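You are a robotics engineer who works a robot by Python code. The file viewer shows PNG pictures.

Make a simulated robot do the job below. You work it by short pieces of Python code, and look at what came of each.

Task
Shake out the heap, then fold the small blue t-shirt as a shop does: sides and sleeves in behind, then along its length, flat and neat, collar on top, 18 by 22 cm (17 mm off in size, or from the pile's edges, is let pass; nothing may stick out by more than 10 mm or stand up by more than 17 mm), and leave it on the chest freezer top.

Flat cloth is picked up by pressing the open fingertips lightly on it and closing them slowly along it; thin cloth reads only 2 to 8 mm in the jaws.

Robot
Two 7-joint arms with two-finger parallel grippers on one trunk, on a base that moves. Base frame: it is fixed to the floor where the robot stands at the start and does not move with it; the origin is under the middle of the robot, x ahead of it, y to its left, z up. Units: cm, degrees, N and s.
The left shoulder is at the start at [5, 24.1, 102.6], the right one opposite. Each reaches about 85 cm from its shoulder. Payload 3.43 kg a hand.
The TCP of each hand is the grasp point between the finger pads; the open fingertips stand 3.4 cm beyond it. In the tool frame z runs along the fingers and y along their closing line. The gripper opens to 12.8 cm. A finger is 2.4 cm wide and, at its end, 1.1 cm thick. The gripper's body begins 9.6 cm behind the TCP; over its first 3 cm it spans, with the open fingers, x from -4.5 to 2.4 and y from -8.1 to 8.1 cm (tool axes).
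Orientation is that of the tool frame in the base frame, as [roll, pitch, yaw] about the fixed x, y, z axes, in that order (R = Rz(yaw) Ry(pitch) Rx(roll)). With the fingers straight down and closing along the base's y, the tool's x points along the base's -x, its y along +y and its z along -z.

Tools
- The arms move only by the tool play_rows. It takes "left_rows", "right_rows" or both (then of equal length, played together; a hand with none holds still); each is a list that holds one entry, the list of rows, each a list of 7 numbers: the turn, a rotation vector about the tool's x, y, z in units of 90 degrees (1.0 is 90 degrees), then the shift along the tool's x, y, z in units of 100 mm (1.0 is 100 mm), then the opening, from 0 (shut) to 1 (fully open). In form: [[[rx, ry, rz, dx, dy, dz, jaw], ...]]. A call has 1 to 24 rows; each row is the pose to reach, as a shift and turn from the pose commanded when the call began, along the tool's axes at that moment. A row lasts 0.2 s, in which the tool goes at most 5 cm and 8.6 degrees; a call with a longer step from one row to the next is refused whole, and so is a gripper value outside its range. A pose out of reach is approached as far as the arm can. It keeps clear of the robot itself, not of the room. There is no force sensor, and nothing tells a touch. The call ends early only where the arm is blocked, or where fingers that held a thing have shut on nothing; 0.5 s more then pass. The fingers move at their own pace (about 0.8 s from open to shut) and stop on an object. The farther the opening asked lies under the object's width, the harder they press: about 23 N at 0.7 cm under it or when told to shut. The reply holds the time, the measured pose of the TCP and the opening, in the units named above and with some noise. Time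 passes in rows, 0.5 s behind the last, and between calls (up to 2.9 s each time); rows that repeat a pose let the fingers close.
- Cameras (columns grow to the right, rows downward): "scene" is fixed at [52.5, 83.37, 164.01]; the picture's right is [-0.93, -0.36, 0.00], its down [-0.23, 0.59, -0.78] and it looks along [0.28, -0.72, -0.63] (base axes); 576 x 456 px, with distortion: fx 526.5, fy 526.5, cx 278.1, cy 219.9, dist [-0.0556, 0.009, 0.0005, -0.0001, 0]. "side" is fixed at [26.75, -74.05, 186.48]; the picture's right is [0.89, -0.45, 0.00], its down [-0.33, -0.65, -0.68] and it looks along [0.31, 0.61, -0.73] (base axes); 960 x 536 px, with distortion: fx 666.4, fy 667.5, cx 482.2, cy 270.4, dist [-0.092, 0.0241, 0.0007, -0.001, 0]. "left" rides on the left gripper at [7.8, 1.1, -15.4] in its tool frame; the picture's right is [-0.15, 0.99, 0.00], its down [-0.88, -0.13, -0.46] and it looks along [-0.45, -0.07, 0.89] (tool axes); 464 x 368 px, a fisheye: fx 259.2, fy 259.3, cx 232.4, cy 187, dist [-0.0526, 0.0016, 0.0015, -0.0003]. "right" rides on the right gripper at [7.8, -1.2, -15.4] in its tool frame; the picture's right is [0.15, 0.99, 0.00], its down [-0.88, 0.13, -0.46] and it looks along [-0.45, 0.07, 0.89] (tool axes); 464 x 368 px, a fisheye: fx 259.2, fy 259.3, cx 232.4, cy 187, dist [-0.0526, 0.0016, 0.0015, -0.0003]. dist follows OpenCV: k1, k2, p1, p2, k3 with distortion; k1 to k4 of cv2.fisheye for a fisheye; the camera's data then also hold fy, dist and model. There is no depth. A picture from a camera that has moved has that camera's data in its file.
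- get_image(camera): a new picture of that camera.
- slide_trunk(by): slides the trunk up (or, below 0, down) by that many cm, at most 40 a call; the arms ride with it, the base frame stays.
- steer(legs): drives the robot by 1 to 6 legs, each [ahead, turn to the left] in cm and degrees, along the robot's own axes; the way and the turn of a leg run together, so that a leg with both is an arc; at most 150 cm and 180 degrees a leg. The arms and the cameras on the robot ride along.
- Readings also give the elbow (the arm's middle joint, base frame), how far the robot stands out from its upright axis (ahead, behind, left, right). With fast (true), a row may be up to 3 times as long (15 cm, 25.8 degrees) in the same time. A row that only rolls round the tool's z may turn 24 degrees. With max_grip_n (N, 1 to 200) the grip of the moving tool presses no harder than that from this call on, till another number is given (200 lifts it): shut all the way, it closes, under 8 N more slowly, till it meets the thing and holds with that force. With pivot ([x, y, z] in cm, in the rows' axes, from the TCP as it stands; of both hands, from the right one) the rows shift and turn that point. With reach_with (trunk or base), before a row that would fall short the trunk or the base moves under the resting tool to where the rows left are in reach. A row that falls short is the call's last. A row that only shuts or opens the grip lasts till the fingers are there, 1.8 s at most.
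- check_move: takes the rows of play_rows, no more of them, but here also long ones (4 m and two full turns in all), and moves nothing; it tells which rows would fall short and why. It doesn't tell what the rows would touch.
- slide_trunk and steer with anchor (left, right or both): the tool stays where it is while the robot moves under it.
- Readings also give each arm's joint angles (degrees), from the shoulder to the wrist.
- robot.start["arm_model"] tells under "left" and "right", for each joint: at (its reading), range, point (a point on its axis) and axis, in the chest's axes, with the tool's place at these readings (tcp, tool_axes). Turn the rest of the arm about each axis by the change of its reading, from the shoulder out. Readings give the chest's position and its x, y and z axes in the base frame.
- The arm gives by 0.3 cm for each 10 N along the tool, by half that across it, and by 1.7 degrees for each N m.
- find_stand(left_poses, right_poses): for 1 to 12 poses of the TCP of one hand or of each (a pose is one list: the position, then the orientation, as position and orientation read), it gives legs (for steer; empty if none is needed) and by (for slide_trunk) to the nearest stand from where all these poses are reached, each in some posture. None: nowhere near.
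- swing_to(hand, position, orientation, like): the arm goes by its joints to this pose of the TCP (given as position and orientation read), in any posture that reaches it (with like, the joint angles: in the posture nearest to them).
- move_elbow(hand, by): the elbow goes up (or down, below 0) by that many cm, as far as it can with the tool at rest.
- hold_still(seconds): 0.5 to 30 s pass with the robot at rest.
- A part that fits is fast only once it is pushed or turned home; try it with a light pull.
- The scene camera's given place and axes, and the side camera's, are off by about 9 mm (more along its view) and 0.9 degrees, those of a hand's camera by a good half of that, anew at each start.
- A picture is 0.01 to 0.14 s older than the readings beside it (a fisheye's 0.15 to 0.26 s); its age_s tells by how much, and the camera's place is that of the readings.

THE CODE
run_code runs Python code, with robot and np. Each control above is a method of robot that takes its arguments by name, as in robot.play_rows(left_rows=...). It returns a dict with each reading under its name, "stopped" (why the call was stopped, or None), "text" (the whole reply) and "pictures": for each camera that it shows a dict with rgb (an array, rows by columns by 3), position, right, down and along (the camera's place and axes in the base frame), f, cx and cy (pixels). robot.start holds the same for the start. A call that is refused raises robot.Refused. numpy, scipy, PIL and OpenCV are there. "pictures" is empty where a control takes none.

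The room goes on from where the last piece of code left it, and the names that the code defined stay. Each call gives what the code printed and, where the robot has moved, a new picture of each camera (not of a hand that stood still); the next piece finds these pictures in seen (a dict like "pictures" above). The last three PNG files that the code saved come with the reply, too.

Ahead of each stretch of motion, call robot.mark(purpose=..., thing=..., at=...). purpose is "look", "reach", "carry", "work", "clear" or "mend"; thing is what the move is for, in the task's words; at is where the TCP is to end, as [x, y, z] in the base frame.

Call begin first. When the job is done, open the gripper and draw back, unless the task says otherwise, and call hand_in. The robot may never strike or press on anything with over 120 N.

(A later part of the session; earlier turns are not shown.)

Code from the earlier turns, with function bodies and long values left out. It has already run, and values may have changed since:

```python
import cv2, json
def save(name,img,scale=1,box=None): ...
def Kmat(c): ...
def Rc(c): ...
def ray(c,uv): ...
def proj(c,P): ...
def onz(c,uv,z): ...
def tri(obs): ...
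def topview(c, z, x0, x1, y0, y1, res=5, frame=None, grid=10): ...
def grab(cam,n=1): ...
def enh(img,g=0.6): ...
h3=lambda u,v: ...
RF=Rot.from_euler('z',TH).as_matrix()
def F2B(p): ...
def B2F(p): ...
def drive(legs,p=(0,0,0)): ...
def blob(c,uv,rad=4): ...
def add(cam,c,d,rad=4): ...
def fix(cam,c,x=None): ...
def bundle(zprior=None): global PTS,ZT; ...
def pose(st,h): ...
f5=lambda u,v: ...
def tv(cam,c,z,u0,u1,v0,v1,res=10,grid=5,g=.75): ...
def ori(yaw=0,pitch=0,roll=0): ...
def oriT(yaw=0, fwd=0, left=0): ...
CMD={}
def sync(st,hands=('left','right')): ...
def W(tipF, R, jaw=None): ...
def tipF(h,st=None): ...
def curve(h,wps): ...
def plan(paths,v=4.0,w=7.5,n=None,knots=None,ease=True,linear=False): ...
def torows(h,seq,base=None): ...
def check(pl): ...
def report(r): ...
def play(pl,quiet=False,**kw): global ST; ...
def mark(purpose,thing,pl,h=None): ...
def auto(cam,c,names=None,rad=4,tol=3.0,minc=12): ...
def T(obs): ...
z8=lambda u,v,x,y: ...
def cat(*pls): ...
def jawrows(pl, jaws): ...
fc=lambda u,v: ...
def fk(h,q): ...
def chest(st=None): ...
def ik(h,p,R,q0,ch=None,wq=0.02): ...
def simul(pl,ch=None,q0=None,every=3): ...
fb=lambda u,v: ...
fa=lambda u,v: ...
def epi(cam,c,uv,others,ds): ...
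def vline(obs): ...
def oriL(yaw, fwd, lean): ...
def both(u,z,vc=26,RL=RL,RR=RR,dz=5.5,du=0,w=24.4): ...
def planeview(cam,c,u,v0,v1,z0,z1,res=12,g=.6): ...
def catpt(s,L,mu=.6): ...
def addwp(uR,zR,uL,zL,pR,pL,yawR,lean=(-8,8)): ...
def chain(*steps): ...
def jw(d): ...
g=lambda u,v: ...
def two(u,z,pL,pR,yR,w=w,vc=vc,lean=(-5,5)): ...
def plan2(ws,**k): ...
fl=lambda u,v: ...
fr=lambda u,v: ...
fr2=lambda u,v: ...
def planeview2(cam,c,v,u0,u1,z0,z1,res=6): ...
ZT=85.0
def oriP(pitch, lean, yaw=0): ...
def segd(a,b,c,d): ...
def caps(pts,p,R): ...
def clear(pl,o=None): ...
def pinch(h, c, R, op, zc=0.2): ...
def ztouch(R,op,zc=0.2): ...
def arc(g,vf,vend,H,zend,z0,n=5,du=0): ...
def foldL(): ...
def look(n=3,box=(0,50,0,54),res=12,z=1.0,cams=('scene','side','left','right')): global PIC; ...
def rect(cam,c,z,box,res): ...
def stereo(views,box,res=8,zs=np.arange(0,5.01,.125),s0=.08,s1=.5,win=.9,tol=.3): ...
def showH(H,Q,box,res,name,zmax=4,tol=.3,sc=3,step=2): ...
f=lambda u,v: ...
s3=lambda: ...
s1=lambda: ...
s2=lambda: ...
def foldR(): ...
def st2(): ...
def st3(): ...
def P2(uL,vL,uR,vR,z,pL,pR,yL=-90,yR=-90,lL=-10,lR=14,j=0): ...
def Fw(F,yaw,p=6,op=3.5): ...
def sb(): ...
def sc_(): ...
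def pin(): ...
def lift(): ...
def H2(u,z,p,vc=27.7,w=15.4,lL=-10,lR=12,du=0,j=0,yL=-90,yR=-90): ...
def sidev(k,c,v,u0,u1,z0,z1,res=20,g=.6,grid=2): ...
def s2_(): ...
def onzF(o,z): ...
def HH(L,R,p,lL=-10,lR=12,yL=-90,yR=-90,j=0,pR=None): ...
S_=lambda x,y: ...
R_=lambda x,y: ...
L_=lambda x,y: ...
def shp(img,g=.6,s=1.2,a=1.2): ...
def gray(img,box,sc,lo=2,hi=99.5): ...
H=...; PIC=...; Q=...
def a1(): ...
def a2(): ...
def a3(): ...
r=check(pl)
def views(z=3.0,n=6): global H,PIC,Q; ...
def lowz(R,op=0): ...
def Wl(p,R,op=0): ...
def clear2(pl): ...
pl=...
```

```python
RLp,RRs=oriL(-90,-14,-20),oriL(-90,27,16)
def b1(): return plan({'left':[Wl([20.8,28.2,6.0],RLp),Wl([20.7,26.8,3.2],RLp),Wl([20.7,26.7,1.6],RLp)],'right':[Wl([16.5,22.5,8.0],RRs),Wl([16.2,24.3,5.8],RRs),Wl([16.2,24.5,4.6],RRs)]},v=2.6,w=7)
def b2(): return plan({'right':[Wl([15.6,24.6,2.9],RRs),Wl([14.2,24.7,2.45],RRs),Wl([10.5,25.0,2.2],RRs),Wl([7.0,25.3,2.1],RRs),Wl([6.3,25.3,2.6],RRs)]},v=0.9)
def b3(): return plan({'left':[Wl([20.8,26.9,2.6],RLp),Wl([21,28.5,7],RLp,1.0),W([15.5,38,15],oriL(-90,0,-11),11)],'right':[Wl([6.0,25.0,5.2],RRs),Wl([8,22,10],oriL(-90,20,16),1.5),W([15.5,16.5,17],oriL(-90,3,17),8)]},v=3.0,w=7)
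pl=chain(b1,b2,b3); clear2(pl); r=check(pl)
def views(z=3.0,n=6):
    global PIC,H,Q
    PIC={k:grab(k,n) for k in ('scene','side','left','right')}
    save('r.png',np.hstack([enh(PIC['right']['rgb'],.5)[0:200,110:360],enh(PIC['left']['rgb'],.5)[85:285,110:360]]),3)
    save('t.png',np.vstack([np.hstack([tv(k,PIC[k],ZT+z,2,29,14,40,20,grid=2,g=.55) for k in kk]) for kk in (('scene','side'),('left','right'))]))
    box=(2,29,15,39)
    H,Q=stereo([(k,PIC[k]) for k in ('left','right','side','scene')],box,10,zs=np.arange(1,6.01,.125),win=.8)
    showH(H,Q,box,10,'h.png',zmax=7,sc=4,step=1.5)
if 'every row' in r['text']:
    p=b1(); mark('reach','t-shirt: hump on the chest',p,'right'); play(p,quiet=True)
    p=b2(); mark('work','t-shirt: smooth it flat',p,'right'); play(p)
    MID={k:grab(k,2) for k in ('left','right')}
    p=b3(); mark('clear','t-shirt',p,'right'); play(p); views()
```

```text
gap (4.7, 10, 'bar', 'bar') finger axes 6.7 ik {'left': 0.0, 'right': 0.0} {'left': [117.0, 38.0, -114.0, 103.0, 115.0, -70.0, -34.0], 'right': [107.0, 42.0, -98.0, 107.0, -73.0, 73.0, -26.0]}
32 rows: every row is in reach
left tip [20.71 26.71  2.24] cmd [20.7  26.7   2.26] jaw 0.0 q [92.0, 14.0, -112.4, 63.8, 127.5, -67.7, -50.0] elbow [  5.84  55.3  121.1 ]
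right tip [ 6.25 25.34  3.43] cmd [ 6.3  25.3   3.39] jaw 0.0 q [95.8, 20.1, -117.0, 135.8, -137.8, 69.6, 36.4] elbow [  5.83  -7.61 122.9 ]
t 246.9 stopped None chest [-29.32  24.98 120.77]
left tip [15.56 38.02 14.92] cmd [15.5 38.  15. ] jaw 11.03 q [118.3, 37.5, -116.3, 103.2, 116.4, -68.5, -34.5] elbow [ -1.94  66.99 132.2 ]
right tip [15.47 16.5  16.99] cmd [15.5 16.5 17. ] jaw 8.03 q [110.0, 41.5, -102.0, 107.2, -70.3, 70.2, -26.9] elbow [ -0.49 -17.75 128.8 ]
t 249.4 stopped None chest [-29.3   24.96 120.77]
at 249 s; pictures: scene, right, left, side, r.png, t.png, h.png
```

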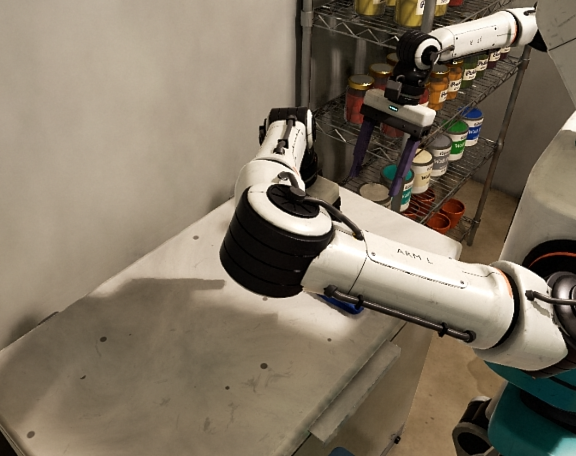

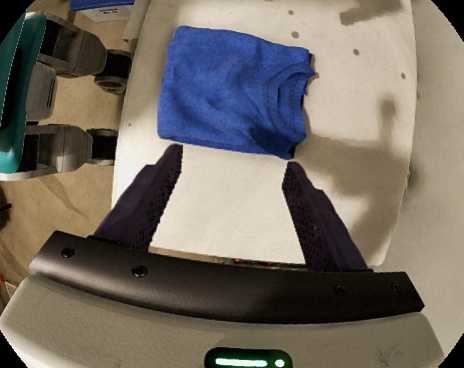

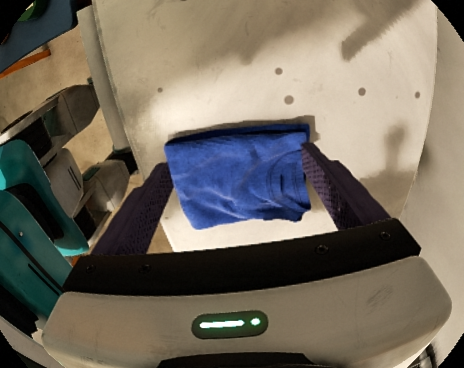

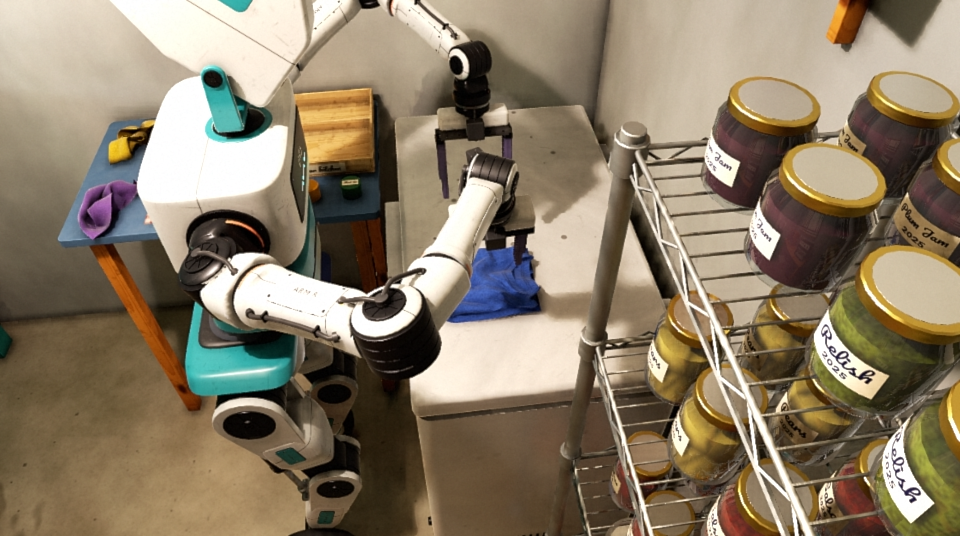

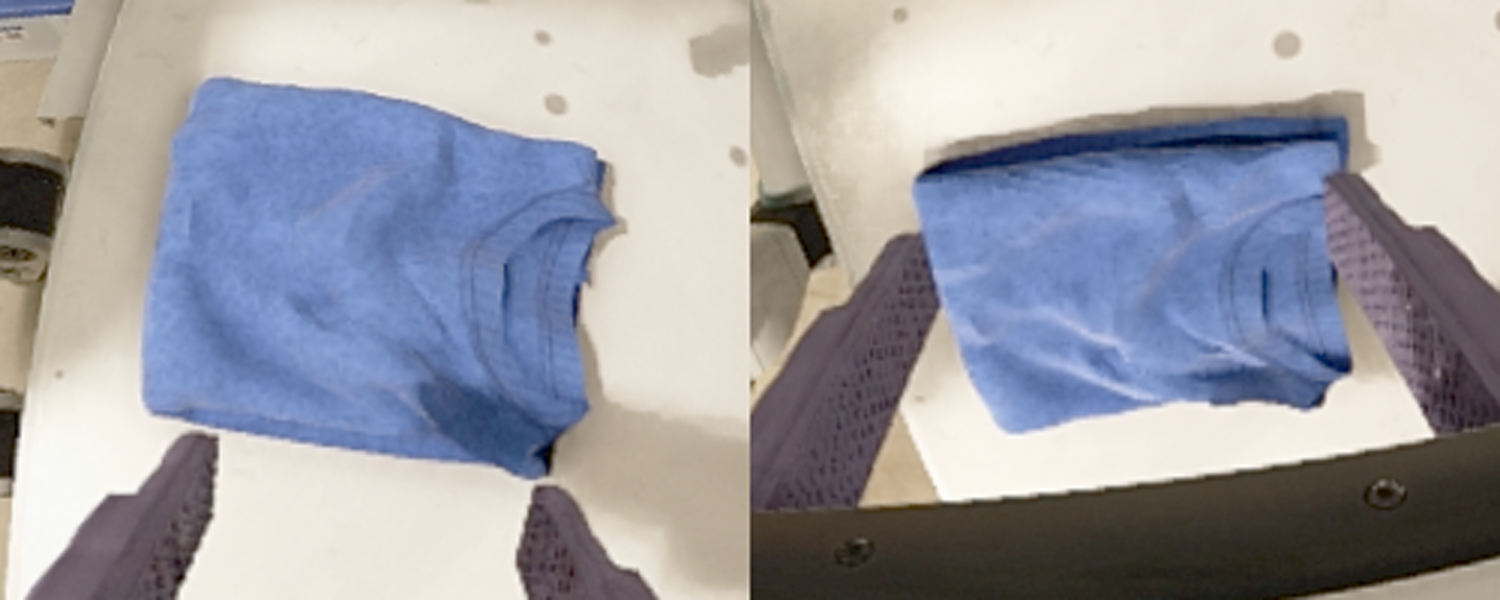

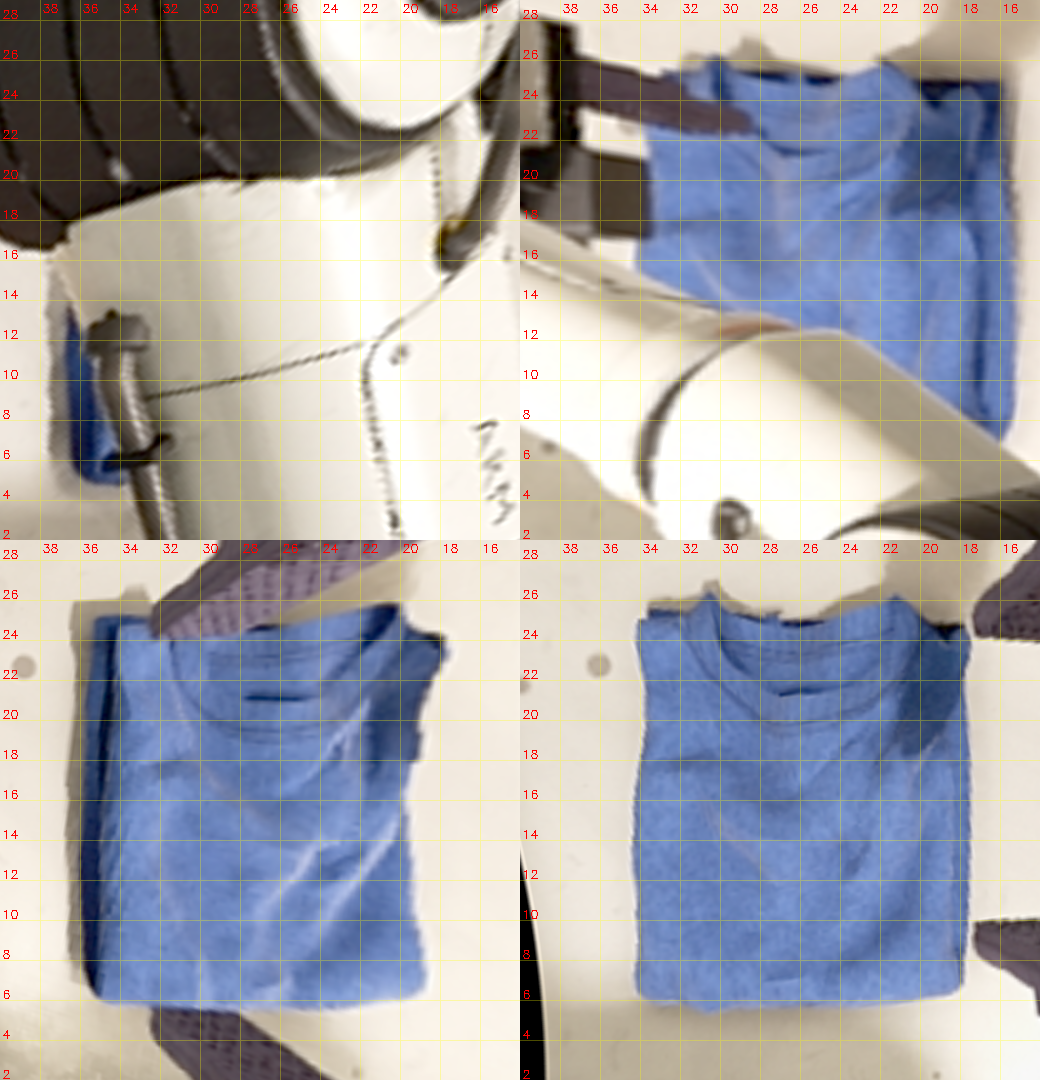

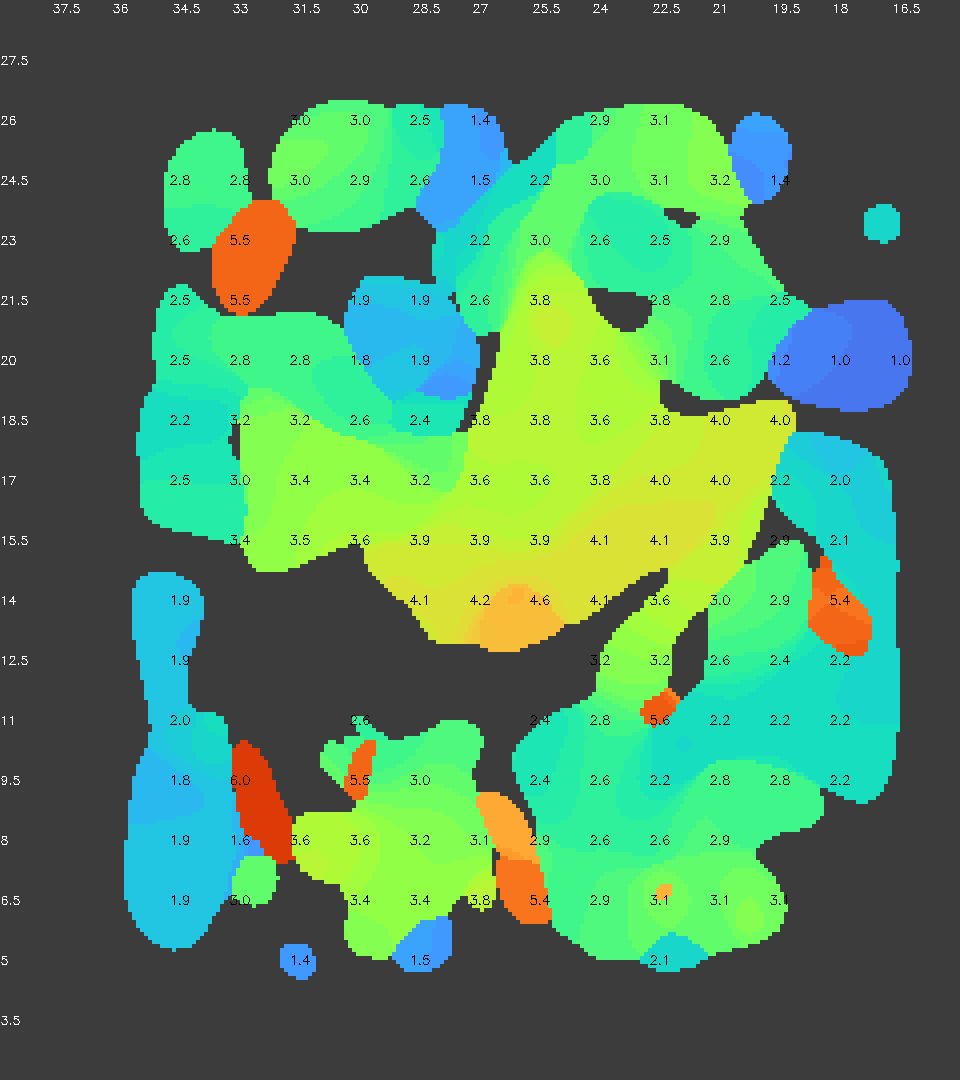

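```python
from scipy.ndimage import gaussian_filter, median_filter
PIC={k:grab(k,14) for k in ('scene','side','left','right')}
def rectS(cam,c,Z,box,res):
    cf=fix(cam,c); u0,u1,v0,v1=box
    xs=u1-(np.arange(int((u1-u0)*res))+.5)/res; ys=v1-(np.arange(int((v1-v0)*res))+.5)/res
    X,Y=np.meshgrid(xs,ys,indexing='ij'); P=F2B(np.c_[X.ravel(),Y.ravel(),(ZT+Z+0*X).ravel()])
    m=proj(cf,P).reshape(len(xs),len(ys),2).astype(np.float32)
    im=cv2.remap(c.get('f32',c['rgb'].astype(np.float32)),m[...,0],m[...,1],cv2.INTER_CUBIC)
    ok=(im[...,2]>1.35*im[...,0])&(im[...,2]>25)&(im[...,1]>im[...,0]*1.05)
    return np.log(np.clip(im[...,1]*.5+im[...,2],1,None)+10),ok
def vol(views,Z0,dz,box,res,s0=.07,s1=.3,win=.6):
    C=[]
    for d in dz:
        F=[]
        for k,c in views:
            g,ok=rectS(k,c,Z0+d,box,res); w=cv2.erode(ok.astype(np.uint8),np.ones((3,3))).astype(np.float32)
            nb=lambda s:gaussian_filter(g*w,s*res)/(gaussian_filter(w,s*res)+1e-4)
            h=(nb(s0)-nb(s1))*w; h=h/np.sqrt(gaussian_filter(h*h,.25*res)+1e-5); F.append((h,w))
        num=0;den=0; G=lambda x:gaussian_filter(x,win*res)
        for i in range(len(F)):
            for j in range(i):
                w=F[i][1]*F[j][1]; a=F[i][0]*w;b=F[j][0]*w
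                ww=G(w); num=num+ww*G(a*b)/np.sqrt(G(a*a)*G(b*b)+1e-6); den=den+ww
        C.append(num/(den+.15))
    return np.array(C)
def sgm(C,p=.012,cap=.5):
    c=-C.transpose(1,2,0); n=c.shape[2]; D=np.minimum(p*np.abs(np.arange(n)[:,None]-np.arange(n)[None])**1.5*8,cap*8); S=0
    for ax in (0,1):
        for fl in (1,-1):
            x=np.moveaxis(c,ax,0)[::fl]; L=np.zeros_like(x); L[0]=x[0]
            for i in range(1,len(x)):
                m=(L[i-1][:,:,None]+D[None]).min(1); L[i]=x[i]+m-m.min(1,keepdims=True)
            S=S+np.moveaxis(L[::fl],0,ax)
    return S.argmin(2)
def surf(views,box=(4,27.5,16,36.5),res=10):
    zs=np.arange(1.2,5.6,.1); C=vol(views,0,zs,box,res); Z=gaussian_filter(zs[sgm(C)],5)
    for rng in (.9,.5):
        dz=np.arange(-rng,rng+.01,.1); C=vol(views,Z,dz,box,res); i=sgm(C,.015); Q=np.take_along_axis(C,i[None],0)[0]; Z=gaussian_filter(Z+dz[i],3.5)
    return Z,Q
box=(4,27.5,16,36.5)
V=[(k,PIC[k]) for k in ('left','right','side')]
Z,Q=surf(V,box); showH(Z,Q,box,10,'h.png',zmax=7,sc=5,step=1.25,tol=.2)
inn=Z[30:215,25:180]; print('median',np.median(inn),'max',inn.max(),np.percentile(inn,[10,25,75,90,99]))
```

```text
median 2.8489681969289515 max 4.761086030479261 [2.04 2.49 3.36 3.86 4.26]
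at 249 s; pictures: h.png
```

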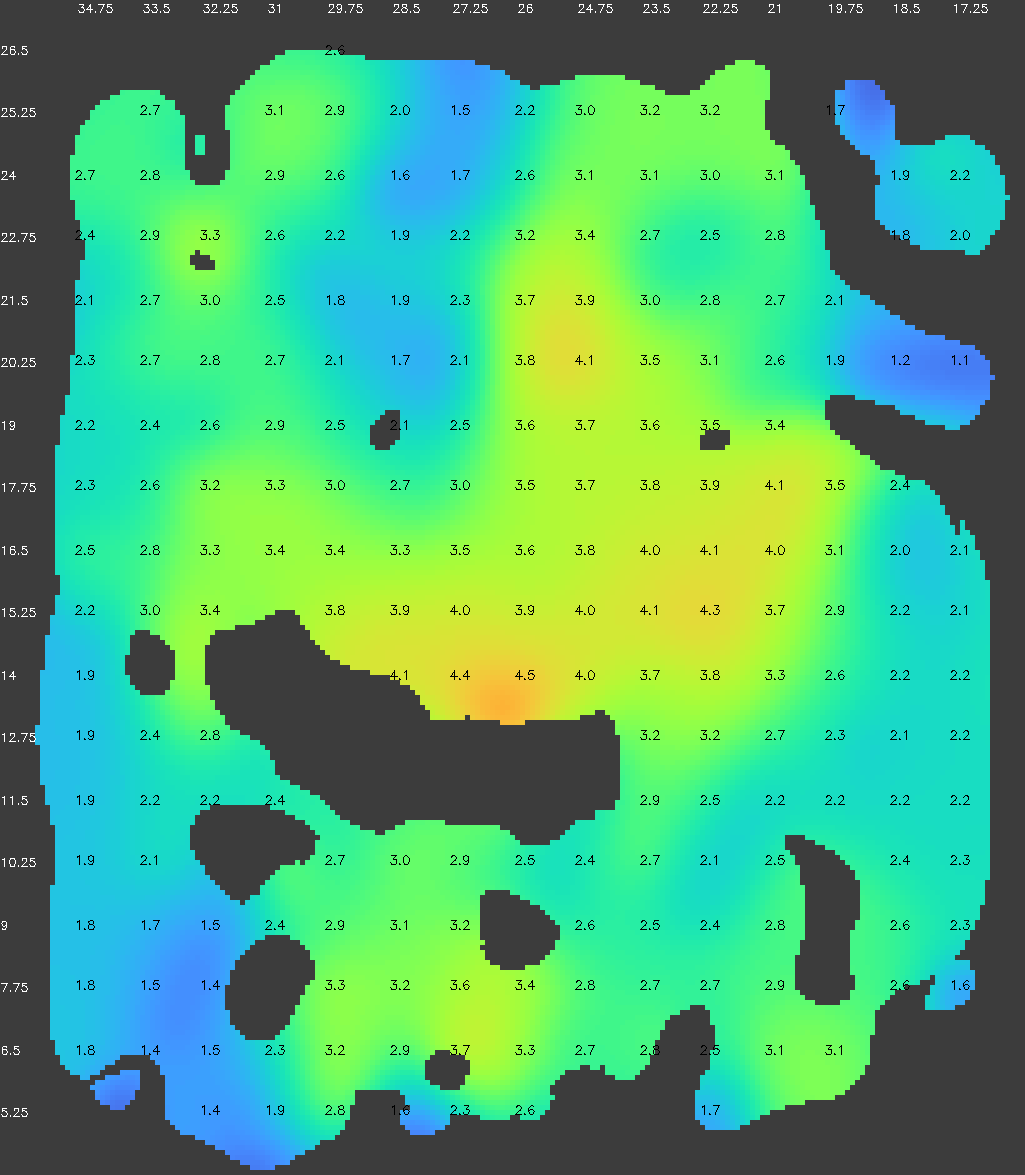

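```python
save('m.png',np.hstack([enh(MID['right']['rgb'],.5)[0:270,100:464],enh(MID['left']['rgb'],.5)[20:290,60:400]]),2.2)
save('g.png',np.hstack([gray(PIC['right']['rgb'],(150,15,325,170),5,5),gray(PIC['left']['rgb'],(160,100,320,255),5,15)]))
save('s.png',gray(PIC['side']['rgb'],(440,240,550,330),10,10))
```

```text
at 249 s; pictures: m.png, g.png, s.png
```

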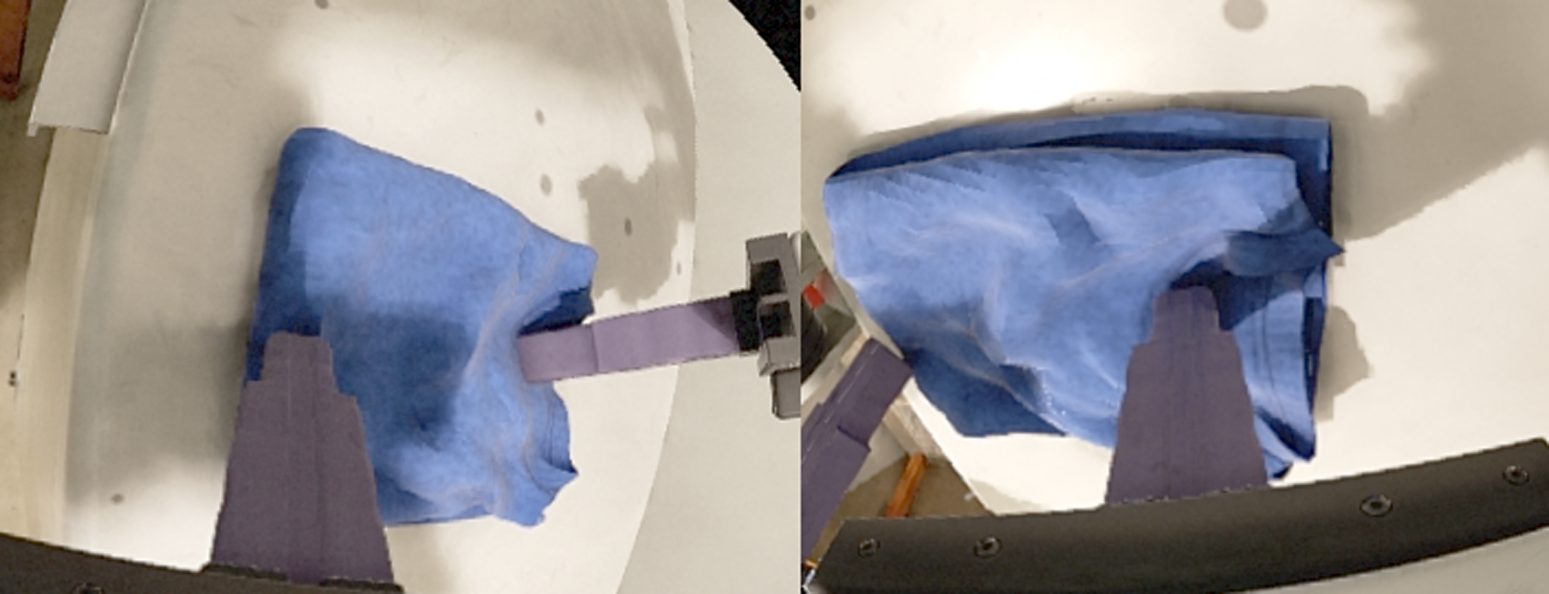

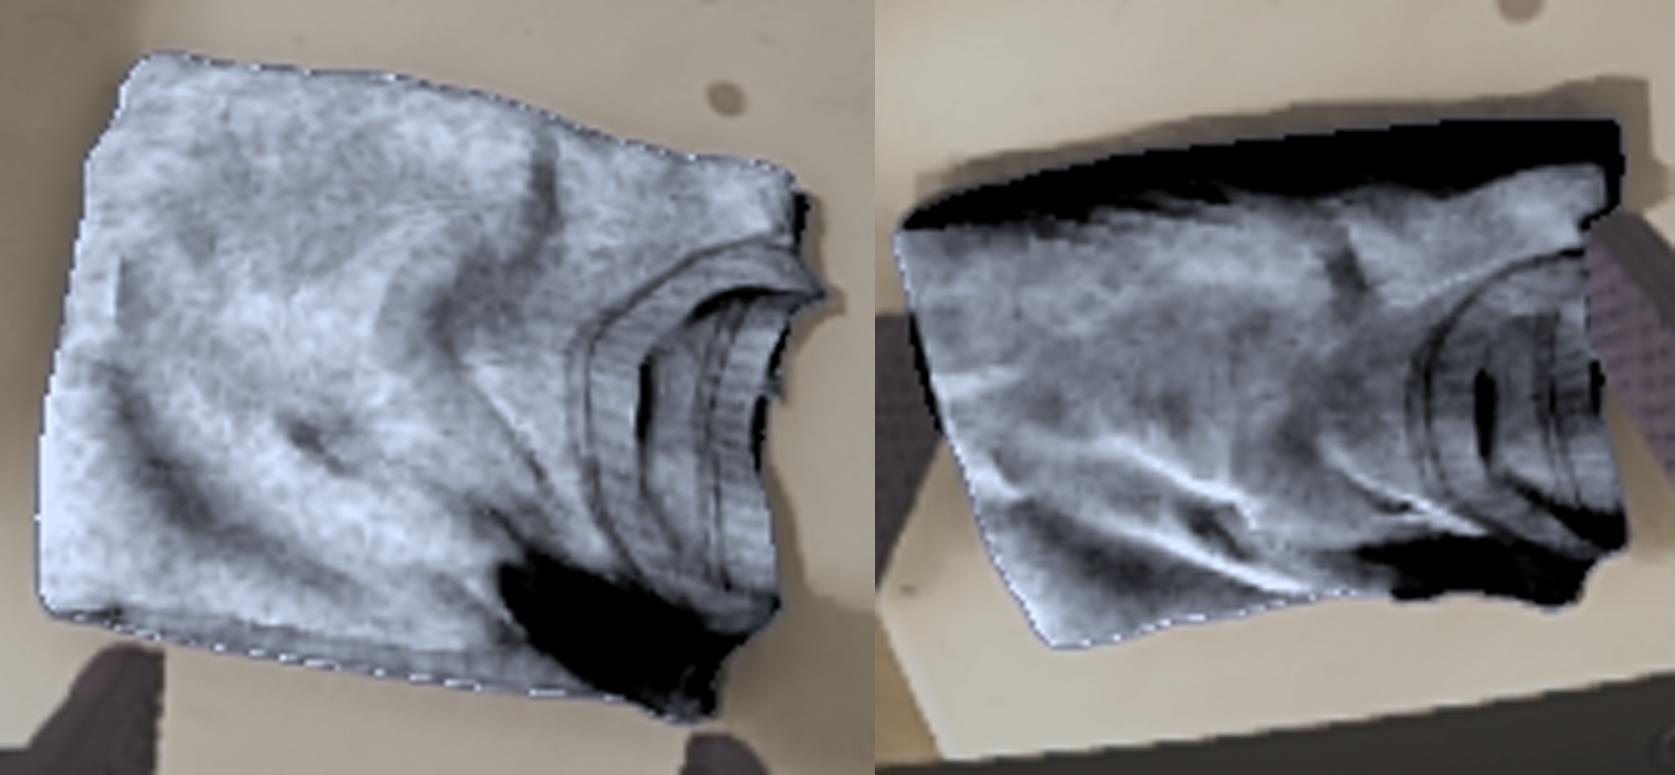

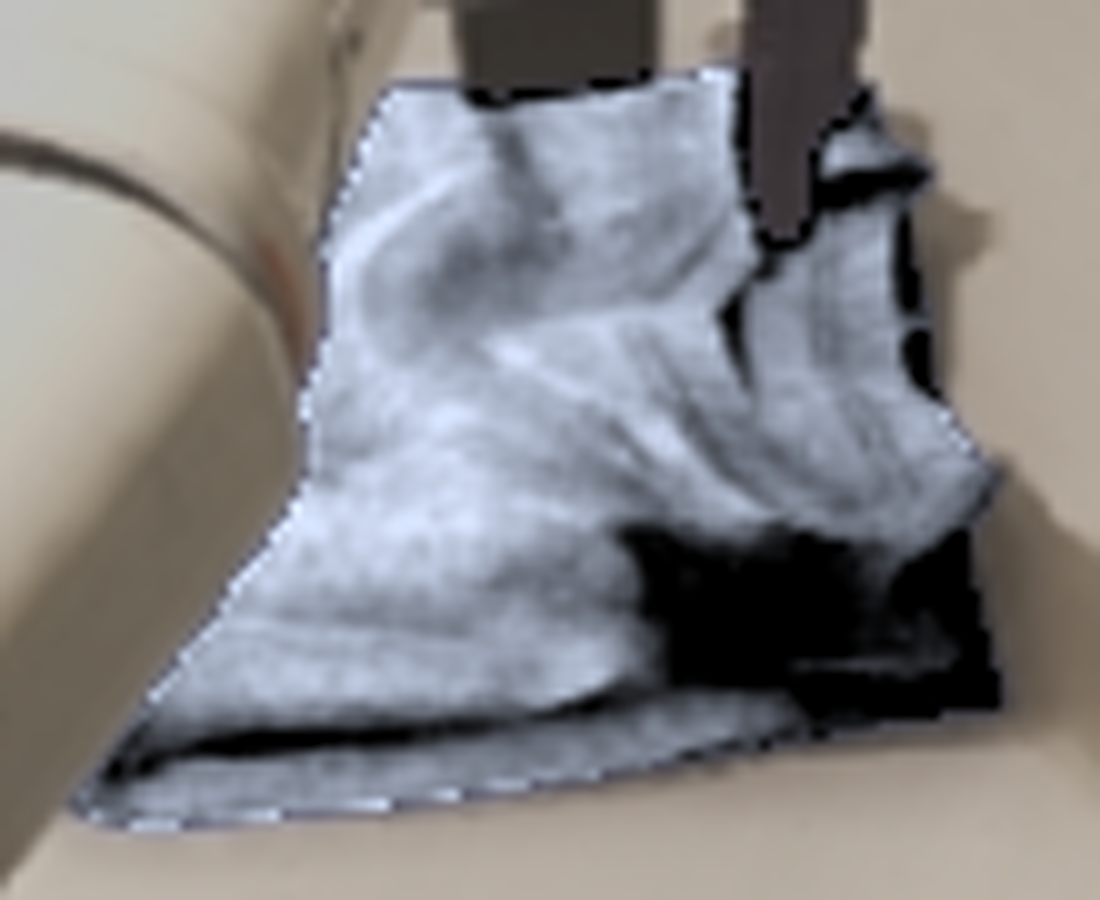

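```python
def blue(k,c,z,box,res):
    cf=fix(k,c); u0,u1,v0,v1=box
    xs=u0+(np.arange(int((u1-u0)*res))+.5)/res; ys=v0+(np.arange(int((v1-v0)*res))+.5)/res
    X,Y=np.meshgrid(xs,ys,indexing='ij'); P=F2B(np.c_[X.ravel(),Y.ravel(),np.full(X.size,ZT+z)])
    m=proj(cf,P).reshape(len(xs),len(ys),2).astype(np.float32)
    im=cv2.remap(c.get('f32',c['rgb'].astype(np.float32)),m[...,0],m[...,1],cv2.INTER_LINEAR)
    return xs,ys,im
def edge(xs,line,first=True):
    b=line[:,2]>1.5*line[:,0]+3; i=np.nonzero(b)[0]
    if len(i)<10: return np.nan
    r=line[:,0]
    if first:
        i0=i[0]; out=np.median(r[max(i0-16,0):i0-9]); inn=np.median(r[i0+3:i0+8]); t=(out+inn)/2; j=i0+3
        while j>0 and r[j]<t: j-=1
        return xs[j]+(r[j]-t)/(r[j]-r[j+1]+1e-6)*(xs[1]-xs[0])
    return -edge(-xs[::-1],line[::-1])
def outline(k,c,zn=1.6,zf=0.3):
    bx=(0,32,12,42)
    xs,ys,im=blue(k,c,zn,bx,20); vs=np.arange(18.5,35,1.5); ix=[np.argmin(abs(ys-v)) for v in vs]
    print(k,'cam',np.round(B2F(fix(k,c)['position'])-[0,0,ZT],1)); print(' v     ',np.round(vs,1))
    print(' near  ',np.round([edge(xs,im[:,i]) for i in ix],2))
    us=np.arange(7,25,2.5); iu=[np.argmin(abs(xs-u)) for u in us]
    print(' right ',np.round([edge(ys,im[i]) for i in iu],2)); print(' left  ',np.round([edge(ys,im[i],False) for i in iu],2))
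    for z in (zf,1.8,3.0):
        xs,ys,im=blue(k,c,z,bx,20); print(' far z=%.1f'%z,np.round([edge(xs,im[:,i],False) for i in ix],2))
np.set_printoptions(linewidth=200)
for k in ('right','left','side'): outline(k,PIC[k])
save('t.png',np.vstack([tv(k,PIC[k],ZT+z,21,28,15,38,45,grid=1,g=.45) for k,z in (('right',1.8),('side',1.8),('side',0.2))]))
```

```text
right cam [13.1 18.3 36.7]
 v      [18.5 20.  21.5 23.  24.5 26.  27.5 29.  30.5 32.  33.5]
 near   [5.99 5.74 5.5  5.41 5.39 5.31 5.35 5.33 5.16 5.25 5.66]
 right  [17.76 18.01 17.49 17.4  17.43 17.55 17.75 17.45]
 left   [34.95 34.81 34.94 34.97 34.85 34.42 34.4  34.86]
 far z=0.3 [25.79 26.17 27.3  26.76 26.23 26.1  25.98 26.31 26.48 27.23 26.54]
 far z=1.8 [25.26 25.71 26.65 26.15 25.63 25.54 25.89 25.89 26.42 25.97 26.07]
 far z=3.0 [24.85 25.34 26.13 25.63 25.18 25.09 25.42 25.61 26.44 25.56 25.65]
left cam [16.5 49.4 32.8]
 v      [18.5 20.  21.5 23.  24.5 26.  27.5 29.  30.5 32.  33.5]
 near   [5.55 5.37 5.06 5.   5.1  5.04 4.61 4.97 2.53 5.19 5.29]
 right  [17.23 17.75 17.97 18.15 18.16 17.47 16.95 16.54]
 left   [35.17 35.27 35.5  35.35 35.23 35.16 35.14 34.8 ]
 far z=0.3 [26.64 26.31 25.98 25.56 25.57 25.04 30.72 24.97 24.75 26.06 26.03]
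 far z=1.8 [25.18 26.16 25.82 25.51 25.15 25.14 24.3  24.66 24.36 25.62 25.63]
 far z=3.0 [24.4  25.51 25.69 25.37 25.02 24.82 24.6  24.03 24.24 24.1  25.27]
side cam [  3.1 -63.3 101.2]
 v      [18.5 20.  21.5 23.  24.5 26.  27.5 29.  30.5 32.  33.5]
 near   [ 7.96  9.12 10.29 11.39 12.34 12.79 12.81 13.58 13.64 13.73 14.76]
 right  [  nan 16.32 16.27 16.28 16.23 16.38 16.54 16.88]
 left   [  nan 20.49 23.8  33.04 35.56 34.84 35.03 32.73]
 far z=0.3 [25.64 25.71 25.67 26.06 26.31 25.93 26.05 26.23 26.16 26.43 26.26]
 far z=1.8 [25.35 25.34 25.48 26.34 25.6  25.69 25.92 25.81 25.97 26.01 22.74]
 far z=3.0 [25.07 25.09 26.02 25.43 25.39 25.63 25.51 25.62 26.2  25.48 22.68]
at 249 s; pictures: t.png
```

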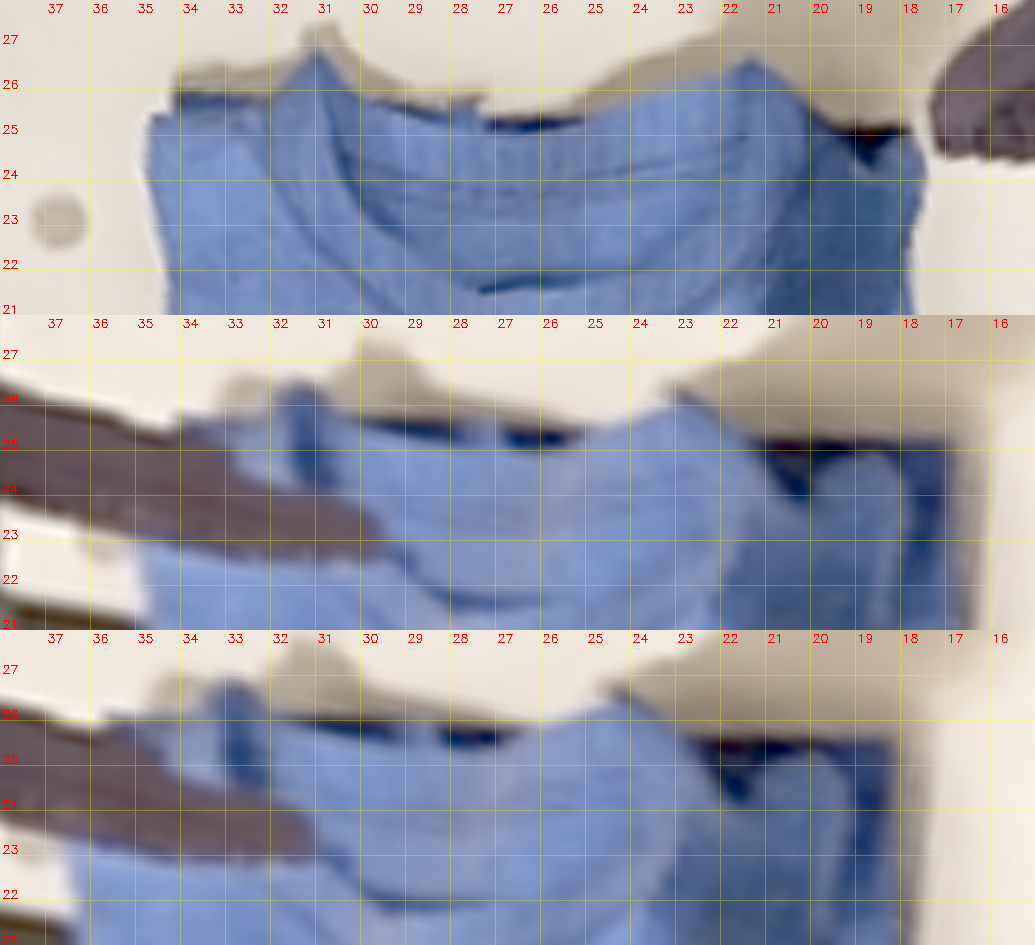

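```python
RRp,RLs=oriL(-90,-16,16),oriL(-90,26,-12)
def b1(): return plan({'right':[Wl([20.8,23.8,6.5],RRp),Wl([20.6,24.9,3.8],RRp),Wl([20.6,25.0,1.7],RRp)],'left':[Wl([15.2,29.5,8.0],RLs),Wl([15.0,27.3,5.8],RLs),Wl([15.0,27.0,4.6],RLs)]},v=2.6,w=7)
def b2(): return plan({'left':[Wl([14.5,26.9,2.6],RLs),Wl([13.4,26.9,1.7],RLs),Wl([10.8,27.4,1.7],RLs),Wl([7.2,28.6,1.8],RLs),Wl([6.3,28.9,2.4],RLs)]},v=0.9)
def b3(): return plan({'right':[Wl([20.7,24.8,2.8],RRp),Wl([21,23.5,7],RRp,1.0),W([17,17,15],oriL(-90,3,17),8)],'left':[Wl([6.0,29.2,5.2],RLs),Wl([9,32,10],oriL(-90,18,-12),2),W([17,37,14],oriL(-90,0,-11),9)]},v=3.0,w=7)
pl=chain(b1,b2,b3); clear2(pl); r=check(pl)
def views(z=3.0,n=10):
    global PIC,Z,Q
    PIC={k:grab(k,n) for k in ('scene','side','left','right')}
    save('r.png',np.hstack([enh(PIC['right']['rgb'],.5)[0:200,110:360],enh(PIC['left']['rgb'],.5)[85:285,110:360]]),3)
    save('t.png',np.vstack([np.hstack([tv(k,PIC[k],ZT+z,2,29,14,40,20,grid=2,g=.55) for k in kk]) for kk in (('scene','side'),('left','right'))]))
    box=(4,27.5,16,36.5); Z,Q=surf([(k,PIC[k]) for k in ('left','right','side','scene')],box); showH(Z,Q,box,10,'h.png',zmax=7,sc=5,step=1.25,tol=.2)
    inn=Z[30:215,25:180][Q[30:215,25:180]>.2]; print('heights 10/25/50/75/90/99/100 %',np.round(np.percentile(inn,[10,25,50,75,90,99,100]),2))
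if 'every row' in r['text']:
    p=b1(); mark('reach','t-shirt: ridge on the chest',p,'left'); play(p,quiet=True)
    p=b2(); mark('work','t-shirt: smooth it flat',p,'left'); play(p)
    p=b3(); mark('clear','t-shirt',p,'left'); play(p); views(); outline('right',PIC['right'])
```

```text
gap (3.5, 11, 'bar', 'bar') finger axes 7.5 ik {'left': 0.0, 'right': 0.0} {'left': [110.0, 37.0, -108.0, 99.0, 111.0, -72.0, -33.0], 'right': [107.0, 39.0, -102.0, 104.0, -72.0, 69.0, -28.0]}
32 rows: every row is in reach
left tip [ 6.35 28.88  3.06] cmd [ 6.3  28.9   3.11] jaw 0.0 q [105.0, 19.5, -124.8, 137.4, 45.2, -63.9, 39.0] elbow [  4.25  58.34 127.3 ]
right tip [20.56 25.    2.33] cmd [20.6  25.    2.32] jaw 0.0 q [88.4, 11.6, -104.9, 59.9, -60.6, 75.3, -45.0] elbow [  6.84  -2.91 119.3 ]
t 254.8 stopped None chest [-29.32  24.98 120.71]
left tip [17.   37.03 13.99] cmd [17. 37. 14.] jaw 9.04 q [116.0, 34.8, -115.8, 99.4, 116.2, -68.0, -35.2] elbow [ -0.75  65.71 131.5 ]
right tip [16.99 17.06 15.01] cmd [17. 17. 15.] jaw 7.97 q [108.7, 39.0, -104.4, 104.1, -71.3, 67.8, -28.5] elbow [  0.41 -16.69 128.3 ]
t 257.1 stopped None chest [-29.3   24.99 120.67]
heights 10/25/50/75/90/99/100 % [1.97 2.27 2.66 3.05 3.48 4.12 4.26]
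right cam [14.6 19.  34.7]
 v      [18.5 20.  21.5 23.  24.5 26.  27.5 29.  30.5 32.  33.5]
 near   [5.81 5.52 5.29 5.15 5.12 4.97 4.89 4.84 4.49 4.68 5.24]
 right  [17.7  17.6  17.4  17.36 17.39 17.46 17.65 17.5 ]
 left   [34.67 34.68 34.8  34.76 34.6  34.33 34.55 35.13]
 far z=0.3 [25.65 25.93 27.1  26.5  26.14 25.95 25.91 26.05 26.19 27.09 26.28]
 far z=1.8 [25.17 25.49 26.52 26.04 25.64 25.42 25.79 25.72 25.77 26.05 25.82]
 far z=3.0 [24.79 25.12 25.98 25.65 25.32 25.   25.34 25.47 25.88 25.36 25.51]
at 257 s; pictures: scene, right, left, side, r.png, t.png, h.png
```

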